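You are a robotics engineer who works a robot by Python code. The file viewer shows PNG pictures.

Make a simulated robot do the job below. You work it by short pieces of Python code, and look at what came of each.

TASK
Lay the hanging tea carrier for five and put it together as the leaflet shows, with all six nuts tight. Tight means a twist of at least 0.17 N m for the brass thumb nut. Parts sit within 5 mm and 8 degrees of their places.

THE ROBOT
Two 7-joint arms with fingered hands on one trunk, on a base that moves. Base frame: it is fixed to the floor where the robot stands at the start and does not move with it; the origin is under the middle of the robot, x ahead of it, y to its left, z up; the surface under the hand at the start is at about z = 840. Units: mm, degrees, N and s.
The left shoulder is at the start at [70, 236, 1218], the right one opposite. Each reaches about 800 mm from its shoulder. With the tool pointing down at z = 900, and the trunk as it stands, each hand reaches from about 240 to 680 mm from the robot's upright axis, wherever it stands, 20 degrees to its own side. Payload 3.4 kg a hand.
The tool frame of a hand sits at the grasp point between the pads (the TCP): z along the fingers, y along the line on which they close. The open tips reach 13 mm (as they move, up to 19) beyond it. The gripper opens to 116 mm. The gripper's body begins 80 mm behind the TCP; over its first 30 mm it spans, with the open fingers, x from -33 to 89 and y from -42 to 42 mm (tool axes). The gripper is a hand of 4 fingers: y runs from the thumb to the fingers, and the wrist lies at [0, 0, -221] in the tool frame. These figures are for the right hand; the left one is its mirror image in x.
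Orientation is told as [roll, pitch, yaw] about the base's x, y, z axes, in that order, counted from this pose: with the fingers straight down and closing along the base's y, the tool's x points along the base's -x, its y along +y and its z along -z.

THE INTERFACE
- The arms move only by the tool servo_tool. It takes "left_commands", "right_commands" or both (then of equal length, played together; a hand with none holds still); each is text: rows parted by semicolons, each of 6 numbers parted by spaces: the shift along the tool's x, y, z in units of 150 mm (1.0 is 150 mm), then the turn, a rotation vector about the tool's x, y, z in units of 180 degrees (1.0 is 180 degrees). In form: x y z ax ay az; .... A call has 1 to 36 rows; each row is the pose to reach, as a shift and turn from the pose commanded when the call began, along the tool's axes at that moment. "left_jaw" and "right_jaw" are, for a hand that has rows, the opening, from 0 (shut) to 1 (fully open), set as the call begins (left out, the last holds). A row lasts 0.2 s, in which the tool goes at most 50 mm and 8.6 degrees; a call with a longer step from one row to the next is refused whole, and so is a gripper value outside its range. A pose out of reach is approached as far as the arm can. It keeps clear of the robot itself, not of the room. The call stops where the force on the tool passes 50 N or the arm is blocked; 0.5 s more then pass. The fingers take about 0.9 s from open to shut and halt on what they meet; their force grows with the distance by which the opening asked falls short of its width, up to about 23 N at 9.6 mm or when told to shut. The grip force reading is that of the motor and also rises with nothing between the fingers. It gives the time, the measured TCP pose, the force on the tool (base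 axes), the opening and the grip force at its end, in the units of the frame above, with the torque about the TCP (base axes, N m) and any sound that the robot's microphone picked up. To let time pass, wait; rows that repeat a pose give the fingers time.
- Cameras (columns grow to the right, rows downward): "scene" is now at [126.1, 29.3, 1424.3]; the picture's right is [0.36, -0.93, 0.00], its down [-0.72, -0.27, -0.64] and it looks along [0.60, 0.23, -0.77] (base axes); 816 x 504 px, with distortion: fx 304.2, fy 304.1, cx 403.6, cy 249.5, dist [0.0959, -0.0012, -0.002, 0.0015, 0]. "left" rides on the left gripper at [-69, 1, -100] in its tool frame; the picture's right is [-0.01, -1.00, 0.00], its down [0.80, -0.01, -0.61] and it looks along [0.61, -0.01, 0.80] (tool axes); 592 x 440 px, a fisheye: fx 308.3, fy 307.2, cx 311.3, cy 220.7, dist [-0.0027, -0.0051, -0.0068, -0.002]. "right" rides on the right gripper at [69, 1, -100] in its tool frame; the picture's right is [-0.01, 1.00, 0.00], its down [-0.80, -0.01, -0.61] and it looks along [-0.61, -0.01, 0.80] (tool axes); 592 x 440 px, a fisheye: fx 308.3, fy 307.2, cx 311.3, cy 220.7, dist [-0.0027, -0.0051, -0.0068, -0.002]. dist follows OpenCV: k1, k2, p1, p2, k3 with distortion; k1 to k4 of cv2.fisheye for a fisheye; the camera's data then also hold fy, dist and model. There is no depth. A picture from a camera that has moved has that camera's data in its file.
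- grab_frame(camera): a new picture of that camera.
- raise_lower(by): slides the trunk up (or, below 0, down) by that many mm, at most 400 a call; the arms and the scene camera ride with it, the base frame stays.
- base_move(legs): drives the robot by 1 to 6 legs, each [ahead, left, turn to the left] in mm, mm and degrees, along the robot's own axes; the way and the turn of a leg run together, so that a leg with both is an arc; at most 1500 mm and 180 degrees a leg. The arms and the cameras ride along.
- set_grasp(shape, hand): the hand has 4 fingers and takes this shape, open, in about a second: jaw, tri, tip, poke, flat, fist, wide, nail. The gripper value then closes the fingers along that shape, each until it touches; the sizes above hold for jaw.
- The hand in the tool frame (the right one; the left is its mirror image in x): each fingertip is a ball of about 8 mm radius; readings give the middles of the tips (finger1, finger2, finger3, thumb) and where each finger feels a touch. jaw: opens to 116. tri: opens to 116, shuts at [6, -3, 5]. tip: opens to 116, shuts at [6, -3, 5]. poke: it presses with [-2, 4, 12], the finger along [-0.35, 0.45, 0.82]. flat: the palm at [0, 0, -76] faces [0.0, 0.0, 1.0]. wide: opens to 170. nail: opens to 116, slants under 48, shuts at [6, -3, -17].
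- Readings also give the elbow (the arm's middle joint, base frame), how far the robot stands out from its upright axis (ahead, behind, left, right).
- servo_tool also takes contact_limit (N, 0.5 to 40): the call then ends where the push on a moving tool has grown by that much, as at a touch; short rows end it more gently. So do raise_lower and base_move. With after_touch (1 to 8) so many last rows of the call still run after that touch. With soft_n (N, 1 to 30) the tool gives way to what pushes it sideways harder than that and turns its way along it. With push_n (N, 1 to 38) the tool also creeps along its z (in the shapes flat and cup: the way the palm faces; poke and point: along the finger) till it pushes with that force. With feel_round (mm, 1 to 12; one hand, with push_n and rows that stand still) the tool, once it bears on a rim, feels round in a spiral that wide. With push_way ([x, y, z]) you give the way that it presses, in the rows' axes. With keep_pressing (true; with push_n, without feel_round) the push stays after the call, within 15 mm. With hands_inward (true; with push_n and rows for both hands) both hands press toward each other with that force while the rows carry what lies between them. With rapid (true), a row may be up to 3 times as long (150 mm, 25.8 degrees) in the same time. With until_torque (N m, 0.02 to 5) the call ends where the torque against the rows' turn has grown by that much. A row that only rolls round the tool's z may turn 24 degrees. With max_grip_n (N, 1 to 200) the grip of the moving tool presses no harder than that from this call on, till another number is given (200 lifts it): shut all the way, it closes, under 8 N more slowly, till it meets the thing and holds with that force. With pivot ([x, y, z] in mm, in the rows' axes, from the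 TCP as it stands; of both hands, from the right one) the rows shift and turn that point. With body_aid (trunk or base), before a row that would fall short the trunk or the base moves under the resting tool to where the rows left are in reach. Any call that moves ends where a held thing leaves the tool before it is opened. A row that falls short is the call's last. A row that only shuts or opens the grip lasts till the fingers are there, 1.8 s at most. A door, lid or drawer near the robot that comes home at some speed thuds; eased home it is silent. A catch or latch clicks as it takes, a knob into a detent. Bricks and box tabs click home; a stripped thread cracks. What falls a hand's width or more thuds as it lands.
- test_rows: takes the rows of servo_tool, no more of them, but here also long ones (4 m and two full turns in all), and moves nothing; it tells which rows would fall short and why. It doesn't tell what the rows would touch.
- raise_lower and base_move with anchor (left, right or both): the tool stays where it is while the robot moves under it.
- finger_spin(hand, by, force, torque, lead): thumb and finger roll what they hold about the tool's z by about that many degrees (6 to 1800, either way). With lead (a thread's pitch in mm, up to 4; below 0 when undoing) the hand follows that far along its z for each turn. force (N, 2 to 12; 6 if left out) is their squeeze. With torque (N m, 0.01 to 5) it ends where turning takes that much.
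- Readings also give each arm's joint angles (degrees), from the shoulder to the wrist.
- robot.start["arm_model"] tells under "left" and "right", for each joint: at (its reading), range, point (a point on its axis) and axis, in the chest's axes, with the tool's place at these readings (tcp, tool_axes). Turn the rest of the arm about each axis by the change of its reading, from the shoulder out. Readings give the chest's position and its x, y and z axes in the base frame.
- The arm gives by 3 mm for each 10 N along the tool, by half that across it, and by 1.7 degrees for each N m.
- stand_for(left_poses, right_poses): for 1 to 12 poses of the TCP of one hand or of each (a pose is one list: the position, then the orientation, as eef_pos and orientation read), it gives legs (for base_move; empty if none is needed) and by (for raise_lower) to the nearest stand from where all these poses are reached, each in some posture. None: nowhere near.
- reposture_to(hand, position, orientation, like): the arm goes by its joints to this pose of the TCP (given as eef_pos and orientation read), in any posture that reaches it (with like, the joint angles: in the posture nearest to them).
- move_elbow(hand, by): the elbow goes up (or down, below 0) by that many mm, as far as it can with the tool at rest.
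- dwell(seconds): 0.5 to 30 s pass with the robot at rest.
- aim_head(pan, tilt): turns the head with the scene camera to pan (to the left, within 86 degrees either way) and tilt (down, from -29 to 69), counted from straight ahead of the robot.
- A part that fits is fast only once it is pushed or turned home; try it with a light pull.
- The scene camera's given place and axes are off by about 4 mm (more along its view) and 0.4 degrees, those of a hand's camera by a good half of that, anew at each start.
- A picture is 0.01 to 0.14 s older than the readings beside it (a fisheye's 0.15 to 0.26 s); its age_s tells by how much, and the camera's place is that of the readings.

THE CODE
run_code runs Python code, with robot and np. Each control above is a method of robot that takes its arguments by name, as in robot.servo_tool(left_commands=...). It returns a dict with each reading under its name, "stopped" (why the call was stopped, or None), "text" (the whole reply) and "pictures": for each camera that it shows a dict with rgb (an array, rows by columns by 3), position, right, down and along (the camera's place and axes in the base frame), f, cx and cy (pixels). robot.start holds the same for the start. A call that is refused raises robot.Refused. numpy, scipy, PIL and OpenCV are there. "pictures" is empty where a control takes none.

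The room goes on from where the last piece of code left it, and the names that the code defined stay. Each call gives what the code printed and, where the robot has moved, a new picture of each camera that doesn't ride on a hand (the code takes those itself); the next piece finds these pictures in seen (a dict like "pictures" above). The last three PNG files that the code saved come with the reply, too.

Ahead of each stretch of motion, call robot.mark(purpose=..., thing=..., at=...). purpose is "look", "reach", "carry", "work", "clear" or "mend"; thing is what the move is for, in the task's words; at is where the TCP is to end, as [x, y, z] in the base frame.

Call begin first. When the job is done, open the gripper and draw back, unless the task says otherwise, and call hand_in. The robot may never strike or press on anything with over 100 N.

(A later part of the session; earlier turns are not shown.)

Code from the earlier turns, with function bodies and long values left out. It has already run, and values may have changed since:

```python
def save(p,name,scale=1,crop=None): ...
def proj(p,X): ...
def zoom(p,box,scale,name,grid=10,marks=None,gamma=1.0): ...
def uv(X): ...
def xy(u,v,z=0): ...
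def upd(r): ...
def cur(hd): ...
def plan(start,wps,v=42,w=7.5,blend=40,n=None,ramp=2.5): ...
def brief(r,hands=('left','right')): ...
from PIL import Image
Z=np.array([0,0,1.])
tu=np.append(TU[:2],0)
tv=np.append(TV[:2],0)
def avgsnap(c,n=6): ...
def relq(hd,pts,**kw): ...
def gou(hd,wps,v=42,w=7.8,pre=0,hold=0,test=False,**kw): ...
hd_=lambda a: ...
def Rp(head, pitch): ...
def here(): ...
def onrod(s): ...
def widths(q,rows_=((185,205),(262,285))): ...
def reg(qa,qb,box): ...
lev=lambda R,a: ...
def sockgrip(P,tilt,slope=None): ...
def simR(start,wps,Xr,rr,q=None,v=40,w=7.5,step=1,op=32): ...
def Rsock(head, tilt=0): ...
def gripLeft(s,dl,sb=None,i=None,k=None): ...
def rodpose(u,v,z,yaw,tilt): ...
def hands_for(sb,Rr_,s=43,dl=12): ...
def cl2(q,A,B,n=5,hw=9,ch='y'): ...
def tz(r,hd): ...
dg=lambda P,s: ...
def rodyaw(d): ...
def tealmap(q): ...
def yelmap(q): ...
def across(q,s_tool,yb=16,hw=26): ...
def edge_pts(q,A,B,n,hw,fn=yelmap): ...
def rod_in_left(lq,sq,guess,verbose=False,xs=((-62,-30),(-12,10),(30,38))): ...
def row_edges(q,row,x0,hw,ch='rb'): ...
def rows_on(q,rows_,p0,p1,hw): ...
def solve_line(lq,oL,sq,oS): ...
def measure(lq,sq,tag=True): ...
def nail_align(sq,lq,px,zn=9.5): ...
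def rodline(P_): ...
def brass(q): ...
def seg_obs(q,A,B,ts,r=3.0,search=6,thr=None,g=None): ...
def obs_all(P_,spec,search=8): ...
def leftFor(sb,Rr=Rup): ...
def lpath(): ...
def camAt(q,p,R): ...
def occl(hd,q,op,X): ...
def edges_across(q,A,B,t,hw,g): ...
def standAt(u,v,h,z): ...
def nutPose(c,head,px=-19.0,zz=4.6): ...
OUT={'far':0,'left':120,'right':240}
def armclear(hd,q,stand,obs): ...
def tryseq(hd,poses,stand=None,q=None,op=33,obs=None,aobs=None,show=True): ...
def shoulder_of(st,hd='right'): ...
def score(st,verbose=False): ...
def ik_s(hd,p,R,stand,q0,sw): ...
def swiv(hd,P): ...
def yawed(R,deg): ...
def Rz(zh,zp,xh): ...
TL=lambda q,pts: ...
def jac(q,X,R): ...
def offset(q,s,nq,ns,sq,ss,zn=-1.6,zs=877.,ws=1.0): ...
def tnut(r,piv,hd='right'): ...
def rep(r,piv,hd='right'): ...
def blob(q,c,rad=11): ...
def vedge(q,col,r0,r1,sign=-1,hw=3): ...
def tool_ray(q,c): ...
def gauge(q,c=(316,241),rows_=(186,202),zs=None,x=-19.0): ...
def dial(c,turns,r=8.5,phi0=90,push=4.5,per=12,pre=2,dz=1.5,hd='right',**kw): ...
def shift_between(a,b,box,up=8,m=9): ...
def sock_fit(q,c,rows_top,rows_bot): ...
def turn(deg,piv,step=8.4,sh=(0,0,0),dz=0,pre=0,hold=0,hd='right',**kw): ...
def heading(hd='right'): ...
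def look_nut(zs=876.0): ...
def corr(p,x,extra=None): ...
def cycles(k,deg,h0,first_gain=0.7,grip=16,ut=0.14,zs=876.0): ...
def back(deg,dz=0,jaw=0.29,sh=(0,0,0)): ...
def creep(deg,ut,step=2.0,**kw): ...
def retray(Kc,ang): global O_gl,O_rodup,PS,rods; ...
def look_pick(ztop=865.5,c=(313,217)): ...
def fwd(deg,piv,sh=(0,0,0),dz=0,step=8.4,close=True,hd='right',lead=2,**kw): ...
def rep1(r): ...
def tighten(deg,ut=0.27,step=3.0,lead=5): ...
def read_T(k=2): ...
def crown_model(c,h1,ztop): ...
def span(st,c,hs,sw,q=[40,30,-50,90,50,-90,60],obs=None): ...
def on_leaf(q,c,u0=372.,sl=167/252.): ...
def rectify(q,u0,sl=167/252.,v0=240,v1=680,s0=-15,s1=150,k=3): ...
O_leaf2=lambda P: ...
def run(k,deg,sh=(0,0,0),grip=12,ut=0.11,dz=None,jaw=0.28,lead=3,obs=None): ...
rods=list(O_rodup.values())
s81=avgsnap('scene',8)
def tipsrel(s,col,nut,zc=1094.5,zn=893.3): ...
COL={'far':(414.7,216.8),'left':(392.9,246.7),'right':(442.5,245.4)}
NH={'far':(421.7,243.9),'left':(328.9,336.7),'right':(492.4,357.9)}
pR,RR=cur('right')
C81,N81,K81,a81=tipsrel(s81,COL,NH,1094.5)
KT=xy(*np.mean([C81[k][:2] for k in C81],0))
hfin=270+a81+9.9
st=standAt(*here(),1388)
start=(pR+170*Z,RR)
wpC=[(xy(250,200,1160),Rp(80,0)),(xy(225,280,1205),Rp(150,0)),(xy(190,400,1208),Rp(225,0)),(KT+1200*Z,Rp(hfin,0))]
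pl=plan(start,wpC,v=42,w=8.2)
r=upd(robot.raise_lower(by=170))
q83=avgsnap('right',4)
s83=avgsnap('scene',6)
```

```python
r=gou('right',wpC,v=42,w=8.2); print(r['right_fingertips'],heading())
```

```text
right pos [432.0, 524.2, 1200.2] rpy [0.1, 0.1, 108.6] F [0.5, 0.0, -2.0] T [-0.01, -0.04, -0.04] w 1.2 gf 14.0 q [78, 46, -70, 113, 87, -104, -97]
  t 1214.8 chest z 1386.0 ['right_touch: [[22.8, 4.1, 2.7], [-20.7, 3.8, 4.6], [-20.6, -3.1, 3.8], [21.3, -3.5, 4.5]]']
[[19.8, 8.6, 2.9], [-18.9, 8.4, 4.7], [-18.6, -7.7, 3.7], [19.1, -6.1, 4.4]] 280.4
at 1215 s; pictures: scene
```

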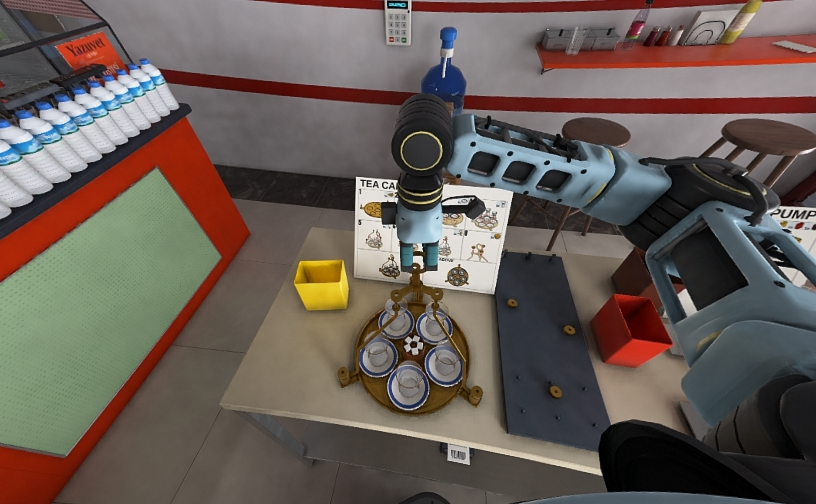

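```python
q84=avgsnap('right',6); s84=avgsnap('scene',8); l84=avgsnap('left',3)
TIP={k:xy(*C81[k][:2],1116) for k in C81}; Mk=np.vstack([[TIP[k],TIP[k]-21.5*Z] for k in TIP])
zoom(q84,(200,30,430,240),5,'a.png',gamma=0.7,marks=proj(q84,Mk)); zoom(s84,(375,225,465,325),11,'b.png',gamma=0.7,marks=proj(s84,Mk)); save(l84,'c.png',1.5)
```

```text
at 1215 s; pictures: a.png, b.png, c.png
```

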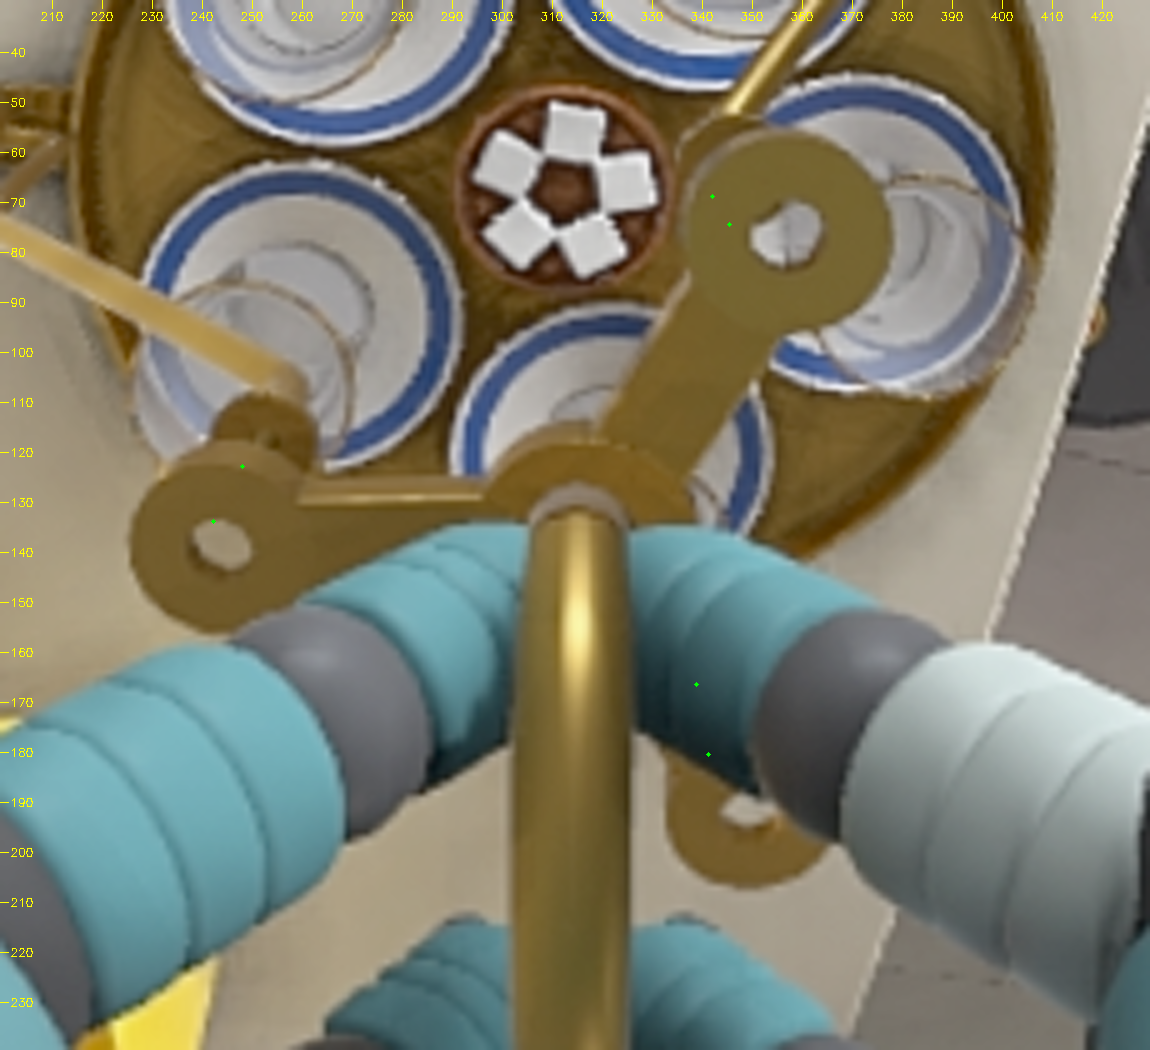

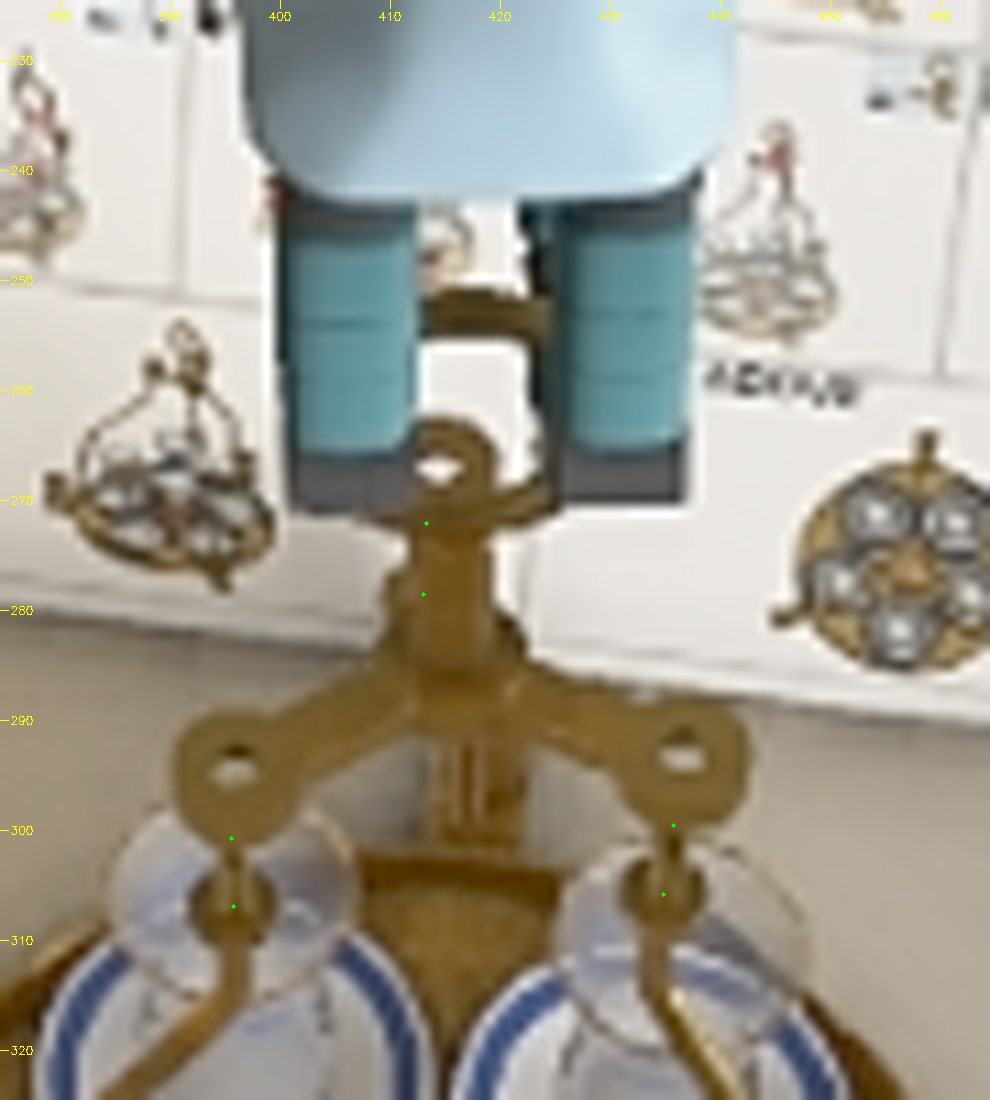

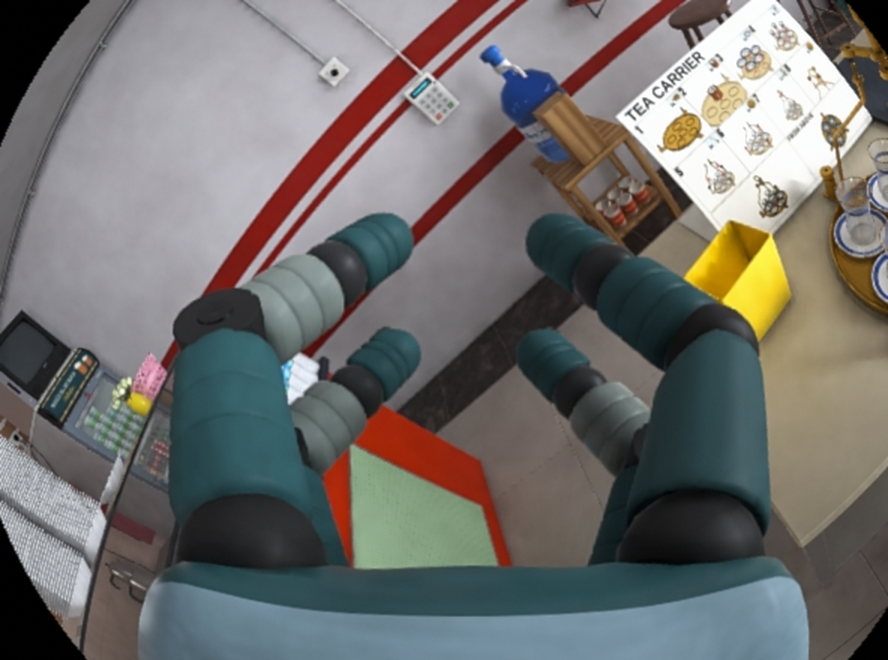

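```python
a=zoom(q84,(220,100,275,160),13,'a.png',gamma=0.6,grid=5); b=zoom(q84,(328,45,383,105),13,'a.png',gamma=0.6,grid=5); Image.fromarray(np.hstack([a,b])).save('a.png')
zoom(s84,(385,258,448,315),18,'b.png',gamma=0.7,grid=5)
zoom(s83,(385,268,448,315),18,'c.png',gamma=0.7,grid=5)
```

```text
at 1215 s; pictures: a.png, b.png, c.png
```

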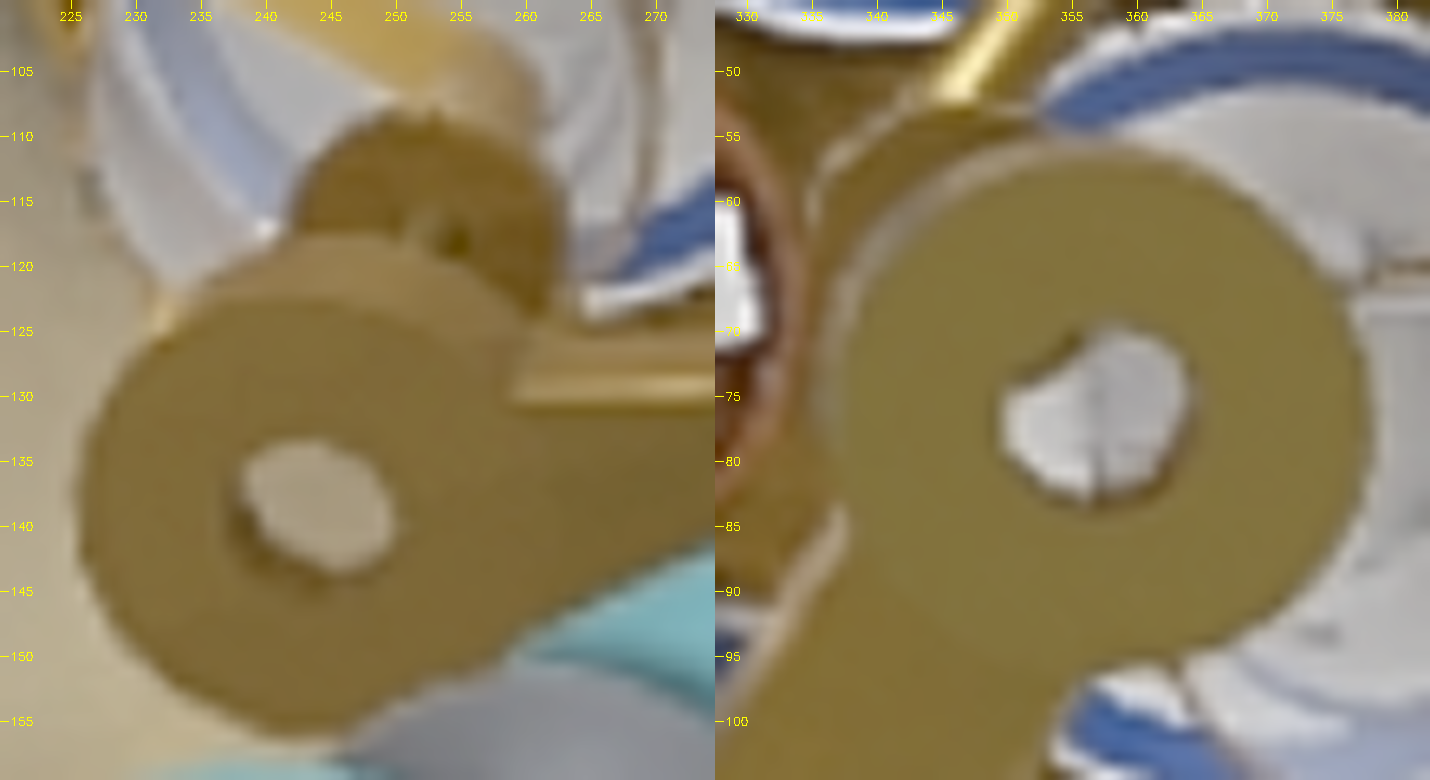

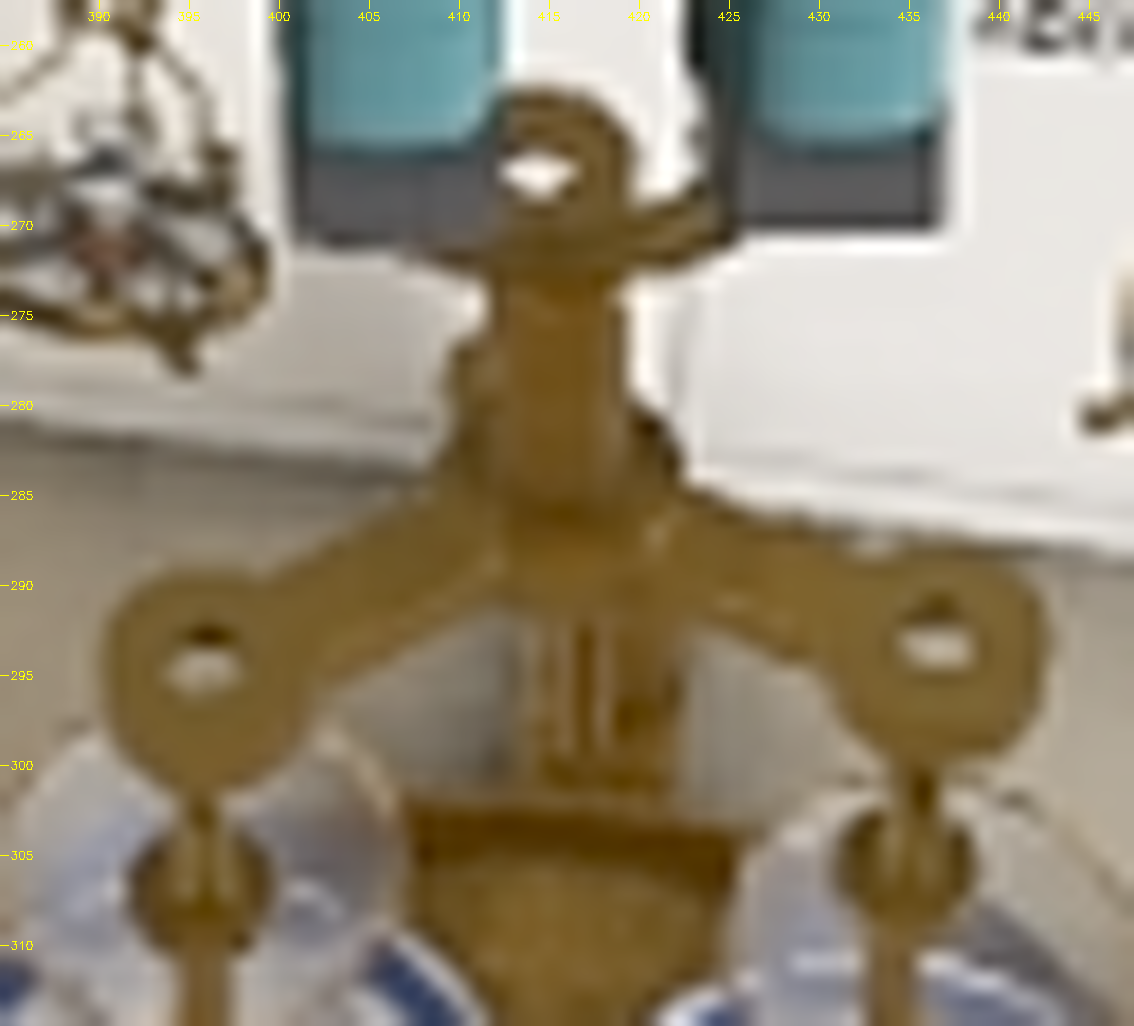

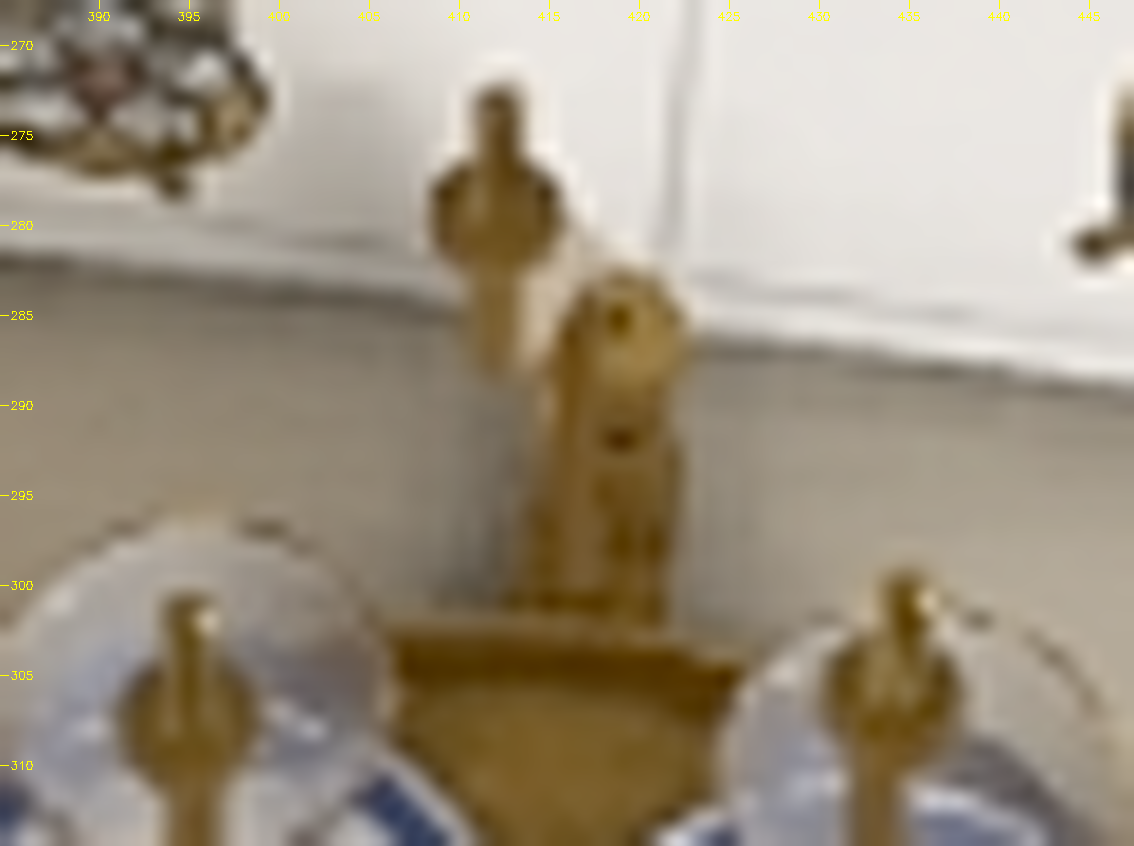

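```python
import inspect
zoom(q84,(200,30,420,230),5,'a.png',gamma=0.8)
zoom(s84,(380,225,455,320),10,'b.png',gamma=0.8)
save(s84,'c.png',1.5)
```

```text
at 1215 s; pictures: a.png, b.png, c.png
```

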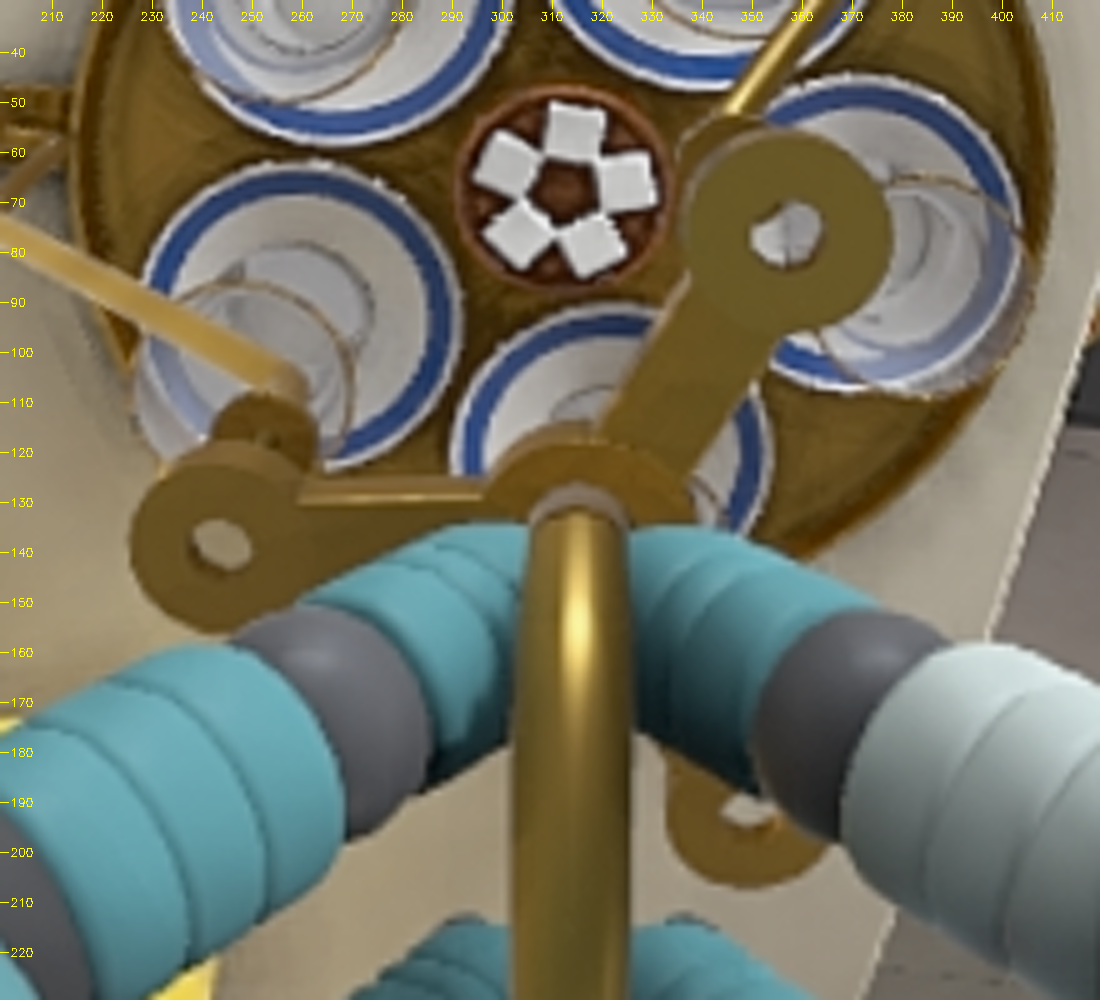

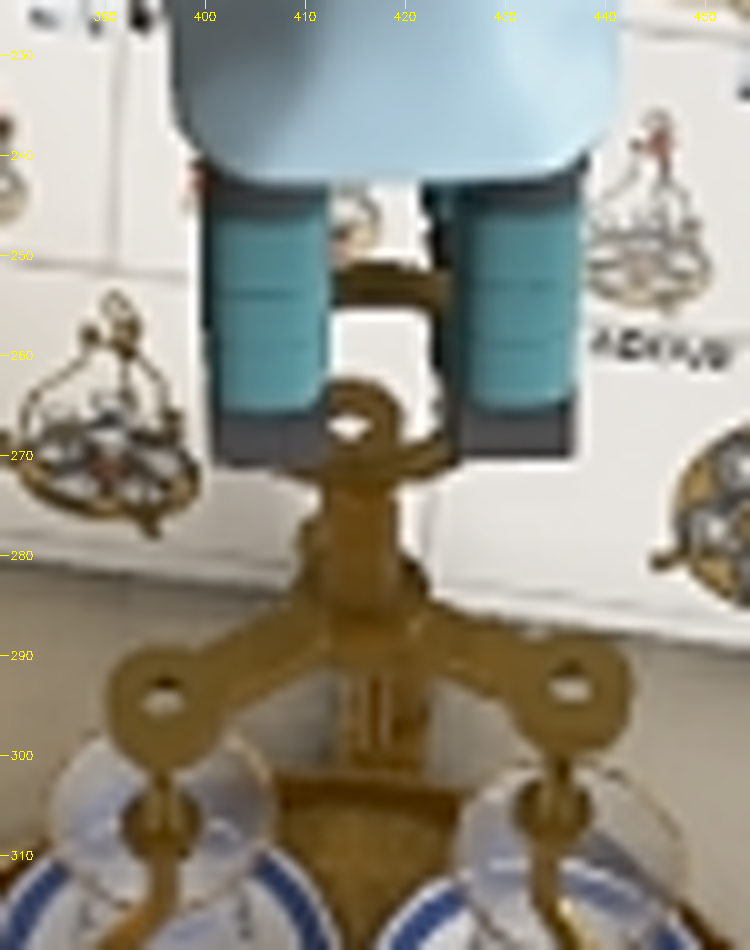

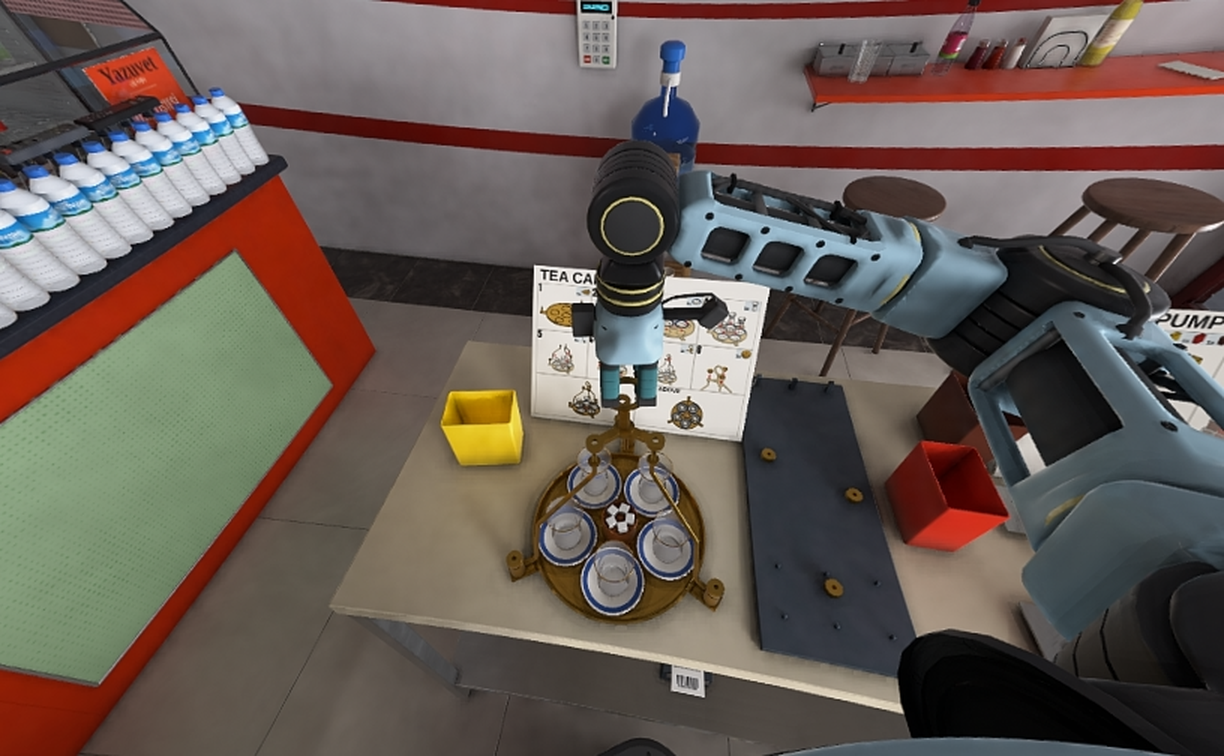

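```python
from scipy.optimize import least_squares
from scipy.spatial.transform import Rotation as Rot
def pert(q,d):
    q2=dict(q); Rr=Rot.from_rotvec(np.radians(d[3:6])).as_matrix()
    q2['position']=np.array(q['position'],float)+d[:3]
    for k in('right','down','along'): q2[k]=Rr@np.array(q[k],float)
    return q2
print(C81, TIP)
def holes_of(x):
    # x: u,v,z,yaw,tilt about u,tilt about v
    Rr=Rot.from_rotvec(np.radians(x[4]*tu+x[5]*tv)).as_matrix(); c=np.array(xy(x[0],x[1],x[2]))
    return {k:c+Rr@(42.4*hd_(OUT[k]+x[3])) for k in OUT}
def bundle(obs,x0,zc=1094.5,pri=1.0):
    ks=list(OUT); n=len(obs)
    def un(z):
        x=z[:6]; C={k:np.array(xy(z[6+2*i],z[7+2*i],zc)) for i,k in enumerate(ks)}; return x,C,z[12:].reshape(n,6)
    def f(z):
        x,C,D=un(z); H=holes_of(x); r=[]
        for (q,hh,cc,sg),d in zip(obs,D):
            q2=pert(q,d)
            for k in hh: r+=list((proj(q2,H[k])[0]-hh[k])/sg)
            for k in cc: r+=list((proj(q2,C[k])[0]-cc[k])/sg)
            r+=list(d[:3]/2.5)+list(d[3:]/0.3)
        for i,k in enumerate(ks): r+=list((z[6+2*i:8+2*i]-C81[k][:2])/pri)
        r+=[x[4]/3,x[5]/3,(x[2]-x0[2])/3]
        return np.array(r)
    z0=np.r_[x0,np.concatenate([C81[k][:2] for k in ks]),np.zeros(6*n)]
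    s=least_squares(f,z0); x,C,D=un(s.x); H=holes_of(x)
    cov=np.linalg.inv(s.jac.T@s.jac)
    print('crown',np.round(x,2),'cost',round(2*s.cost,1)); print(np.round(D,2))
    for k in ks: print(k,'hole',np.round(uv(H[k]),1),'collar',np.round(uv(C[k]),1),'collar-hole',np.round((uv(C[k])-uv(H[k]))[:2],2))
    J=np.zeros((2,len(s.x))); J[0,0]=-1;J[1,1]=-1; J[0,6:12:2]=1/3; J[1,7:12:2]=1/3
    print('offset',np.round(J@s.x,2),'sd',np.round(np.sqrt(np.diag(J@cov@J.T)),2),'sd pose',np.round(np.sqrt(np.diag(cov))[:6],2)); print(np.round(s.fun,1))
    return x,C,H,D
ob=[(q84,{'far':(243.2,139.5),'right':(357.3,76.3),'left':(349,191)},{'far':(252.6,118.5),'right':(346.5,64)},0.8),
    (s84,{'far':(414.4,266.6),'left':(395.9,293.8),'right':(436.5,292.6)},{'left':(395.7,306.9),'right':(434.8,305.6),'far':(412.8,278.7)},0.4)]
x_,C_,H_,D_=bundle(ob,np.array([170,459,1136,10.4,0,0.]))
save(l84,'a.png',2)
```

```text
{'far': array([ 213. ,  467.6, 1094.5]), 'left': array([ 142.4,  491.7, 1094.5]), 'right': array([ 155.6,  418.9, 1094.5])} {'far': array([ 473.3,  540.6, 1116. ]), 'left': array([ 399.9,  554.4, 1116. ]), 'right': array([ 423.4,  484.2, 1116. ])}
crown [ 169.7  458.4 1137.4    9.9   -1.5    0.9] cost 7.2
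[[ 1.9  3.   0.5  0.2 -0.  -0.1]
 [-1.1 -0.3  0.8 -0.  -0.   0. ]]
far hole [ 211.4  465.7 1136.6] collar [ 212.7  467.5 1094.5] collar-hole [1.3 1.9]
left hole [ 142.5  490.9 1137. ] collar [ 142.2  491.6 1094.5] collar-hole [-0.2  0.7]
right hole [ 155.1  418.6 1138.7] collar [ 155.8  418.6 1094.5] collar-hole [0.7 0. ]
offset [0.6 0.9] sd [0.5 0.5] sd pose [0.7 0.7 1.  0.4 1.1 0.9]
[-0.  -0.8 -0.5  0.2  0.3  0.5 -0.   0.2  0.   0.2  0.8  1.2  0.2  0.6 -0.  -0.3 -0.2 -0.9 -0.5  0.8  0.5  0.3 -0.  -0.1  0.   0.1  0.2 -0.2 -0.4 -0.1  0.3
 -0.1 -0.1  0.  -0.2 -0.  -0.1 -0.1  0.2 -0.3 -0.5  0.3  0.5]
at 1215 s; pictures: a.png
```

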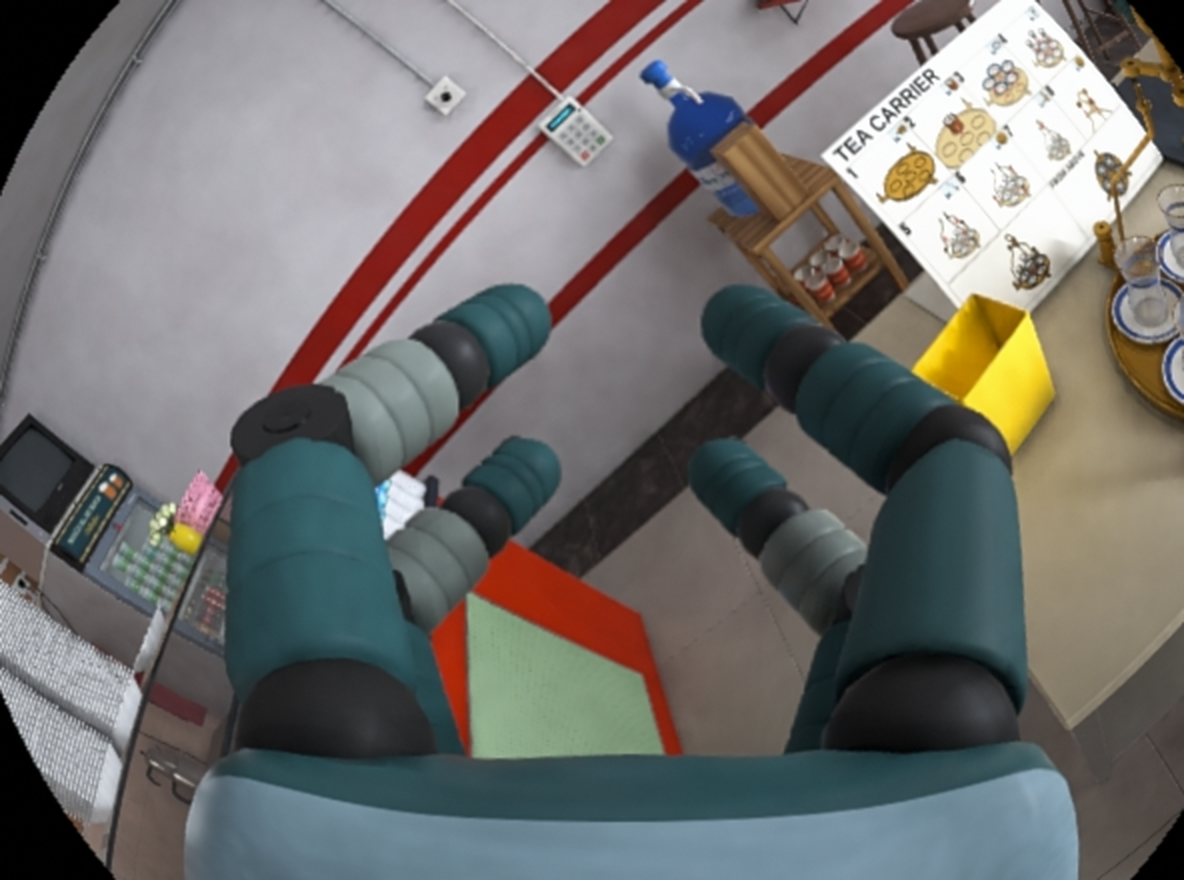

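```python
robot.mark(purpose='carry',thing='crown onto the rod tops',at=[432.3,525.3,1166])
p,R=cur('right')
d=R.T@(0.6*tu+0.9*tv)
r=relq('right',[(d[0]*a,d[1]*a,10*b,0,0,-0.5*a) for a,b in((0.6,0.35),(1,0.75),(1,1))],contact_limit=3); brief(r,('right',))
q85=avgsnap('right',4); s85=avgsnap('scene',4)
zoom(q85,(200,30,420,230),5,'a.png',gamma=0.8)
zoom(s85,(380,245,455,325),12,'b.png',gamma=0.8)
```

```text
right pos [433.2, 526.4, 1190.8] rpy [0.0, 0.2, 109.1] F [-0.4, 0.0, -1.7] T [0.02, 0.02, -0.01] w 1.1 gf 14.0 q [78, 46, -71, 113, 86, -103, -98]
  t 1216.1 chest z 1386.0 ['right_touch: [[21.8, 2.8, 3.5], [-21.1, 3.3, 4.6], [-21.7, -3.3, 3.8], [22.0, -2.6, 4.3]]']
at 1216 s; pictures: scene, a.png, b.png
```

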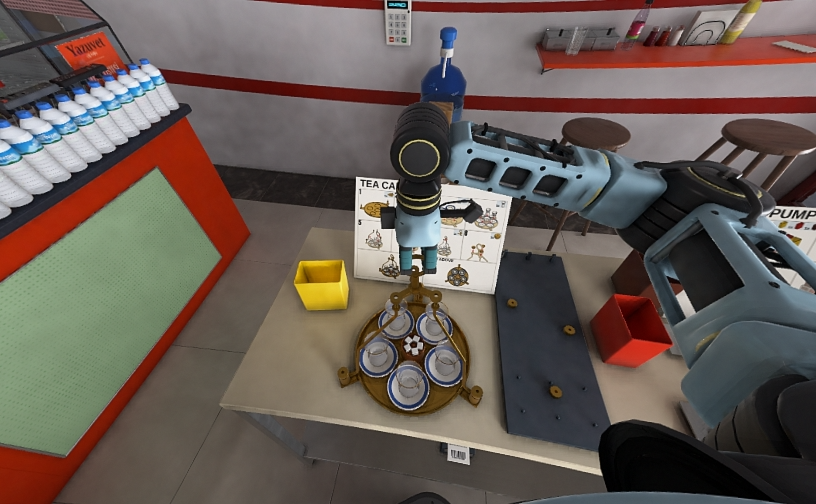

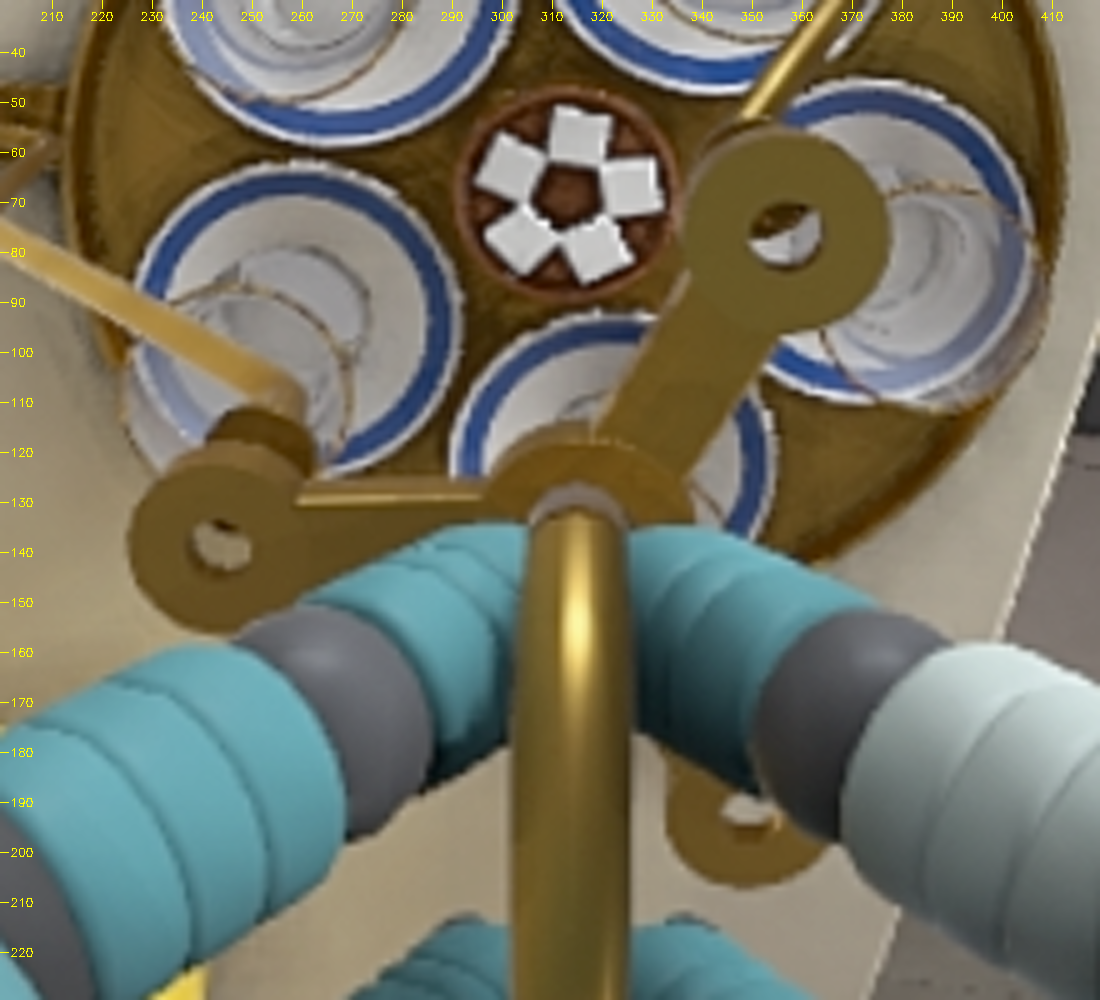

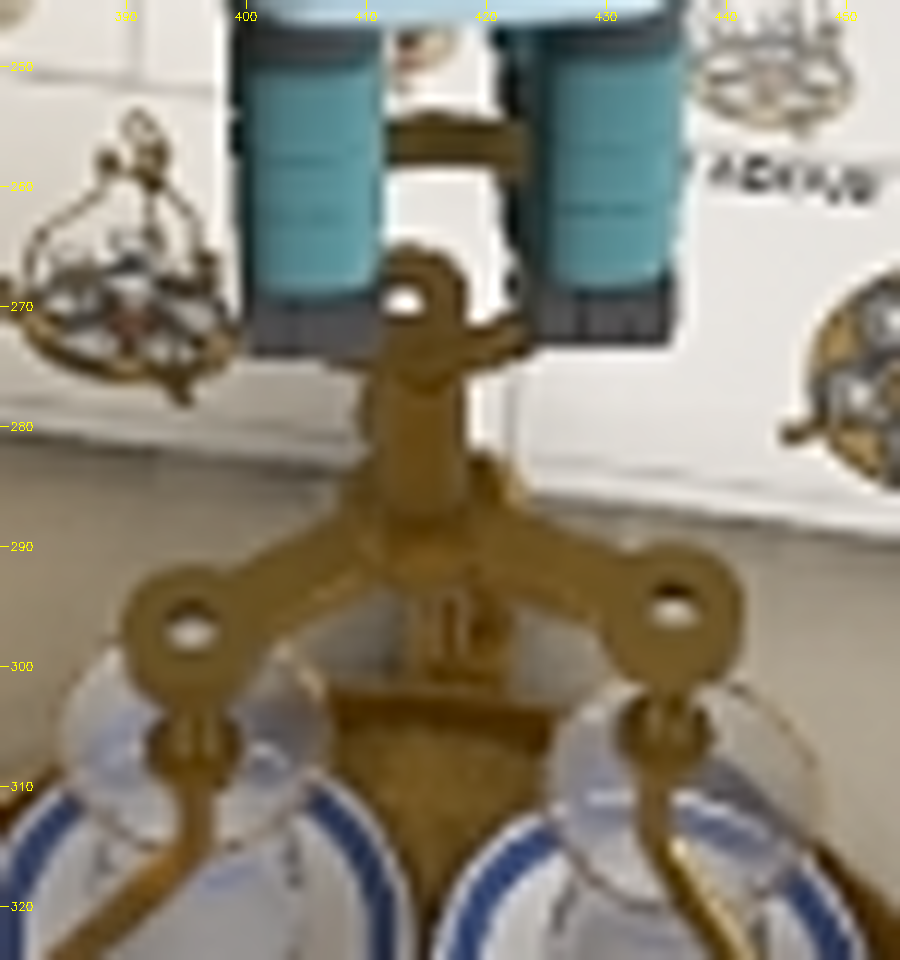

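```python
ob2=[(q85,{'far':(243.2,139.5),'right':(357.0,76.5),'left':(349,191)},{'far':(251.8,121.7)},0.8),
    (s85,{'far':(413.2,269.2),'left':(395.3,296.6),'right':(435.7,294.8)},{'left':(395.6,306.8),'right':(434.9,305.5)},0.4)]
x2_,C2_,H2_,D2_=bundle(ob2,np.array([170.3,459.3,1127.5,10.4,0,0.]))
q2=pert(q85,D2_[0])
mk=[]
for k in OUT:
    for b in range(0,360,20):
        mk.append(proj(q2,C2_[k]+6.3*hd_(b))[0]); 
    for b in range(0,360,40):
        mk.append(proj(q2,C2_[k]+21.5*Z+2.6*hd_(b))[0])
zoom(q85,(220,45,390,215),6,'a.png',gamma=0.7,marks=mk)
```

```text
crown [ 170.7  459.6 1127.3   10.6   -1.8    1. ] cost 4.1
[[ 1.5  2.3  0.2  0.1 -0.  -0.1]
 [-0.6 -0.3  0.1 -0.  -0.  -0. ]]
far hole [ 212.4  467.4 1126.4] collar [ 212.8  467.6 1094.5] collar-hole [0.4 0.2]
left hole [ 143.1  491.8 1126.7] collar [ 142.2  491.7 1094.5] collar-hole [-0.9 -0.1]
right hole [ 156.7  419.6 1128.8] collar [ 155.7  418.6 1094.5] collar-hole [-0.9 -1. ]
offset [-0.5 -0.3] sd [0.8 0.6] sd pose [0.9 0.8 1.5 0.4 1.1 1. ]
[ 0.1 -0.5 -0.5  0.2  0.3  0.5 -0.1 -0.   0.6  0.9  0.1  0.4 -0.  -0.2  0.2 -0.8  0.   0.6  0.   0.2 -0.  -0.1 -0.2  0.1 -0.2 -0.1  0.  -0.  -0.  -0.1 -0.2
  0.  -0.1 -0.   0.1 -0.3 -0.6  0.3 -0.1]
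at 1216 s; pictures: a.png
```

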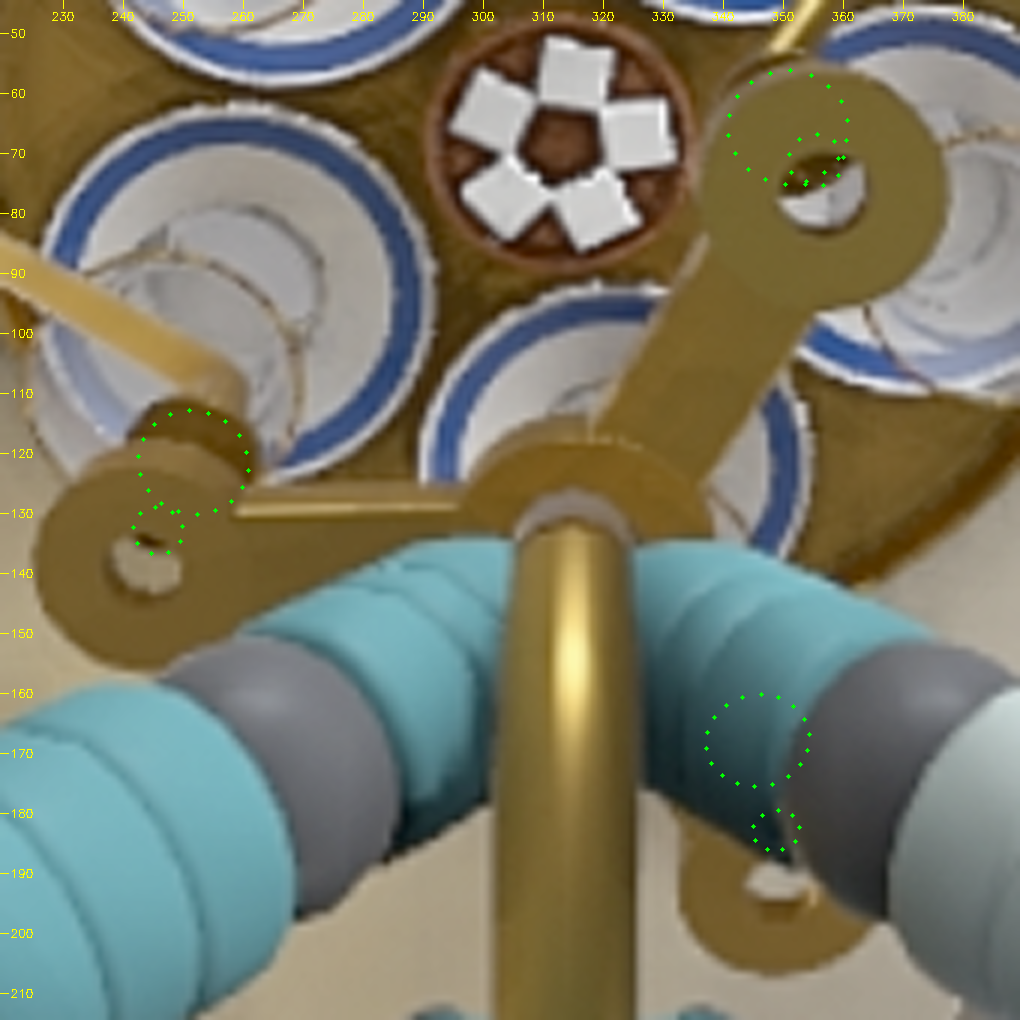

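```python
p,R=cur('right')
d=R.T@(-0.5*tu-0.3*tv)
zs=[1.5,3.5,5.5,7.5,9.5,12,15,18,21,23.5,25.5,27,28.5]
r=relq('right',[(d[0],d[1],z) for z in zs],contact_limit=3.5); brief(r,('right',))
q86=avgsnap('right',4); s86=avgsnap('scene',4)
zoom(q86,(200,30,420,230),5,'a.png',gamma=0.8)
zoom(s86,(380,245,455,325),12,'b.png',gamma=0.8)
```

```text
right pos [432.4, 525.3, 1166.4] rpy [-0.1, 0.1, 109.1] F [-0.3, -0.8, 1.1] T [0.01, -0.04, 0.01] w 1.1 gf 13.7 q [75, 47, -72, 114, 83, -100, -98]
  t 1219.2 chest z 1386.0 ['right_touch: [[22.3, 3.5, 2.9], [-21.7, 4.2, 4.3], [-20.8, -3.1, 4.1], [21.6, -3.6, 3.9]]', "stopped in row 13 (right hand): the force on the tool changed by as much as was asked; the commanded pose now lies on the row's line, as far along as the tool got"]
at 1219 s; pictures: scene, a.png, b.png
```

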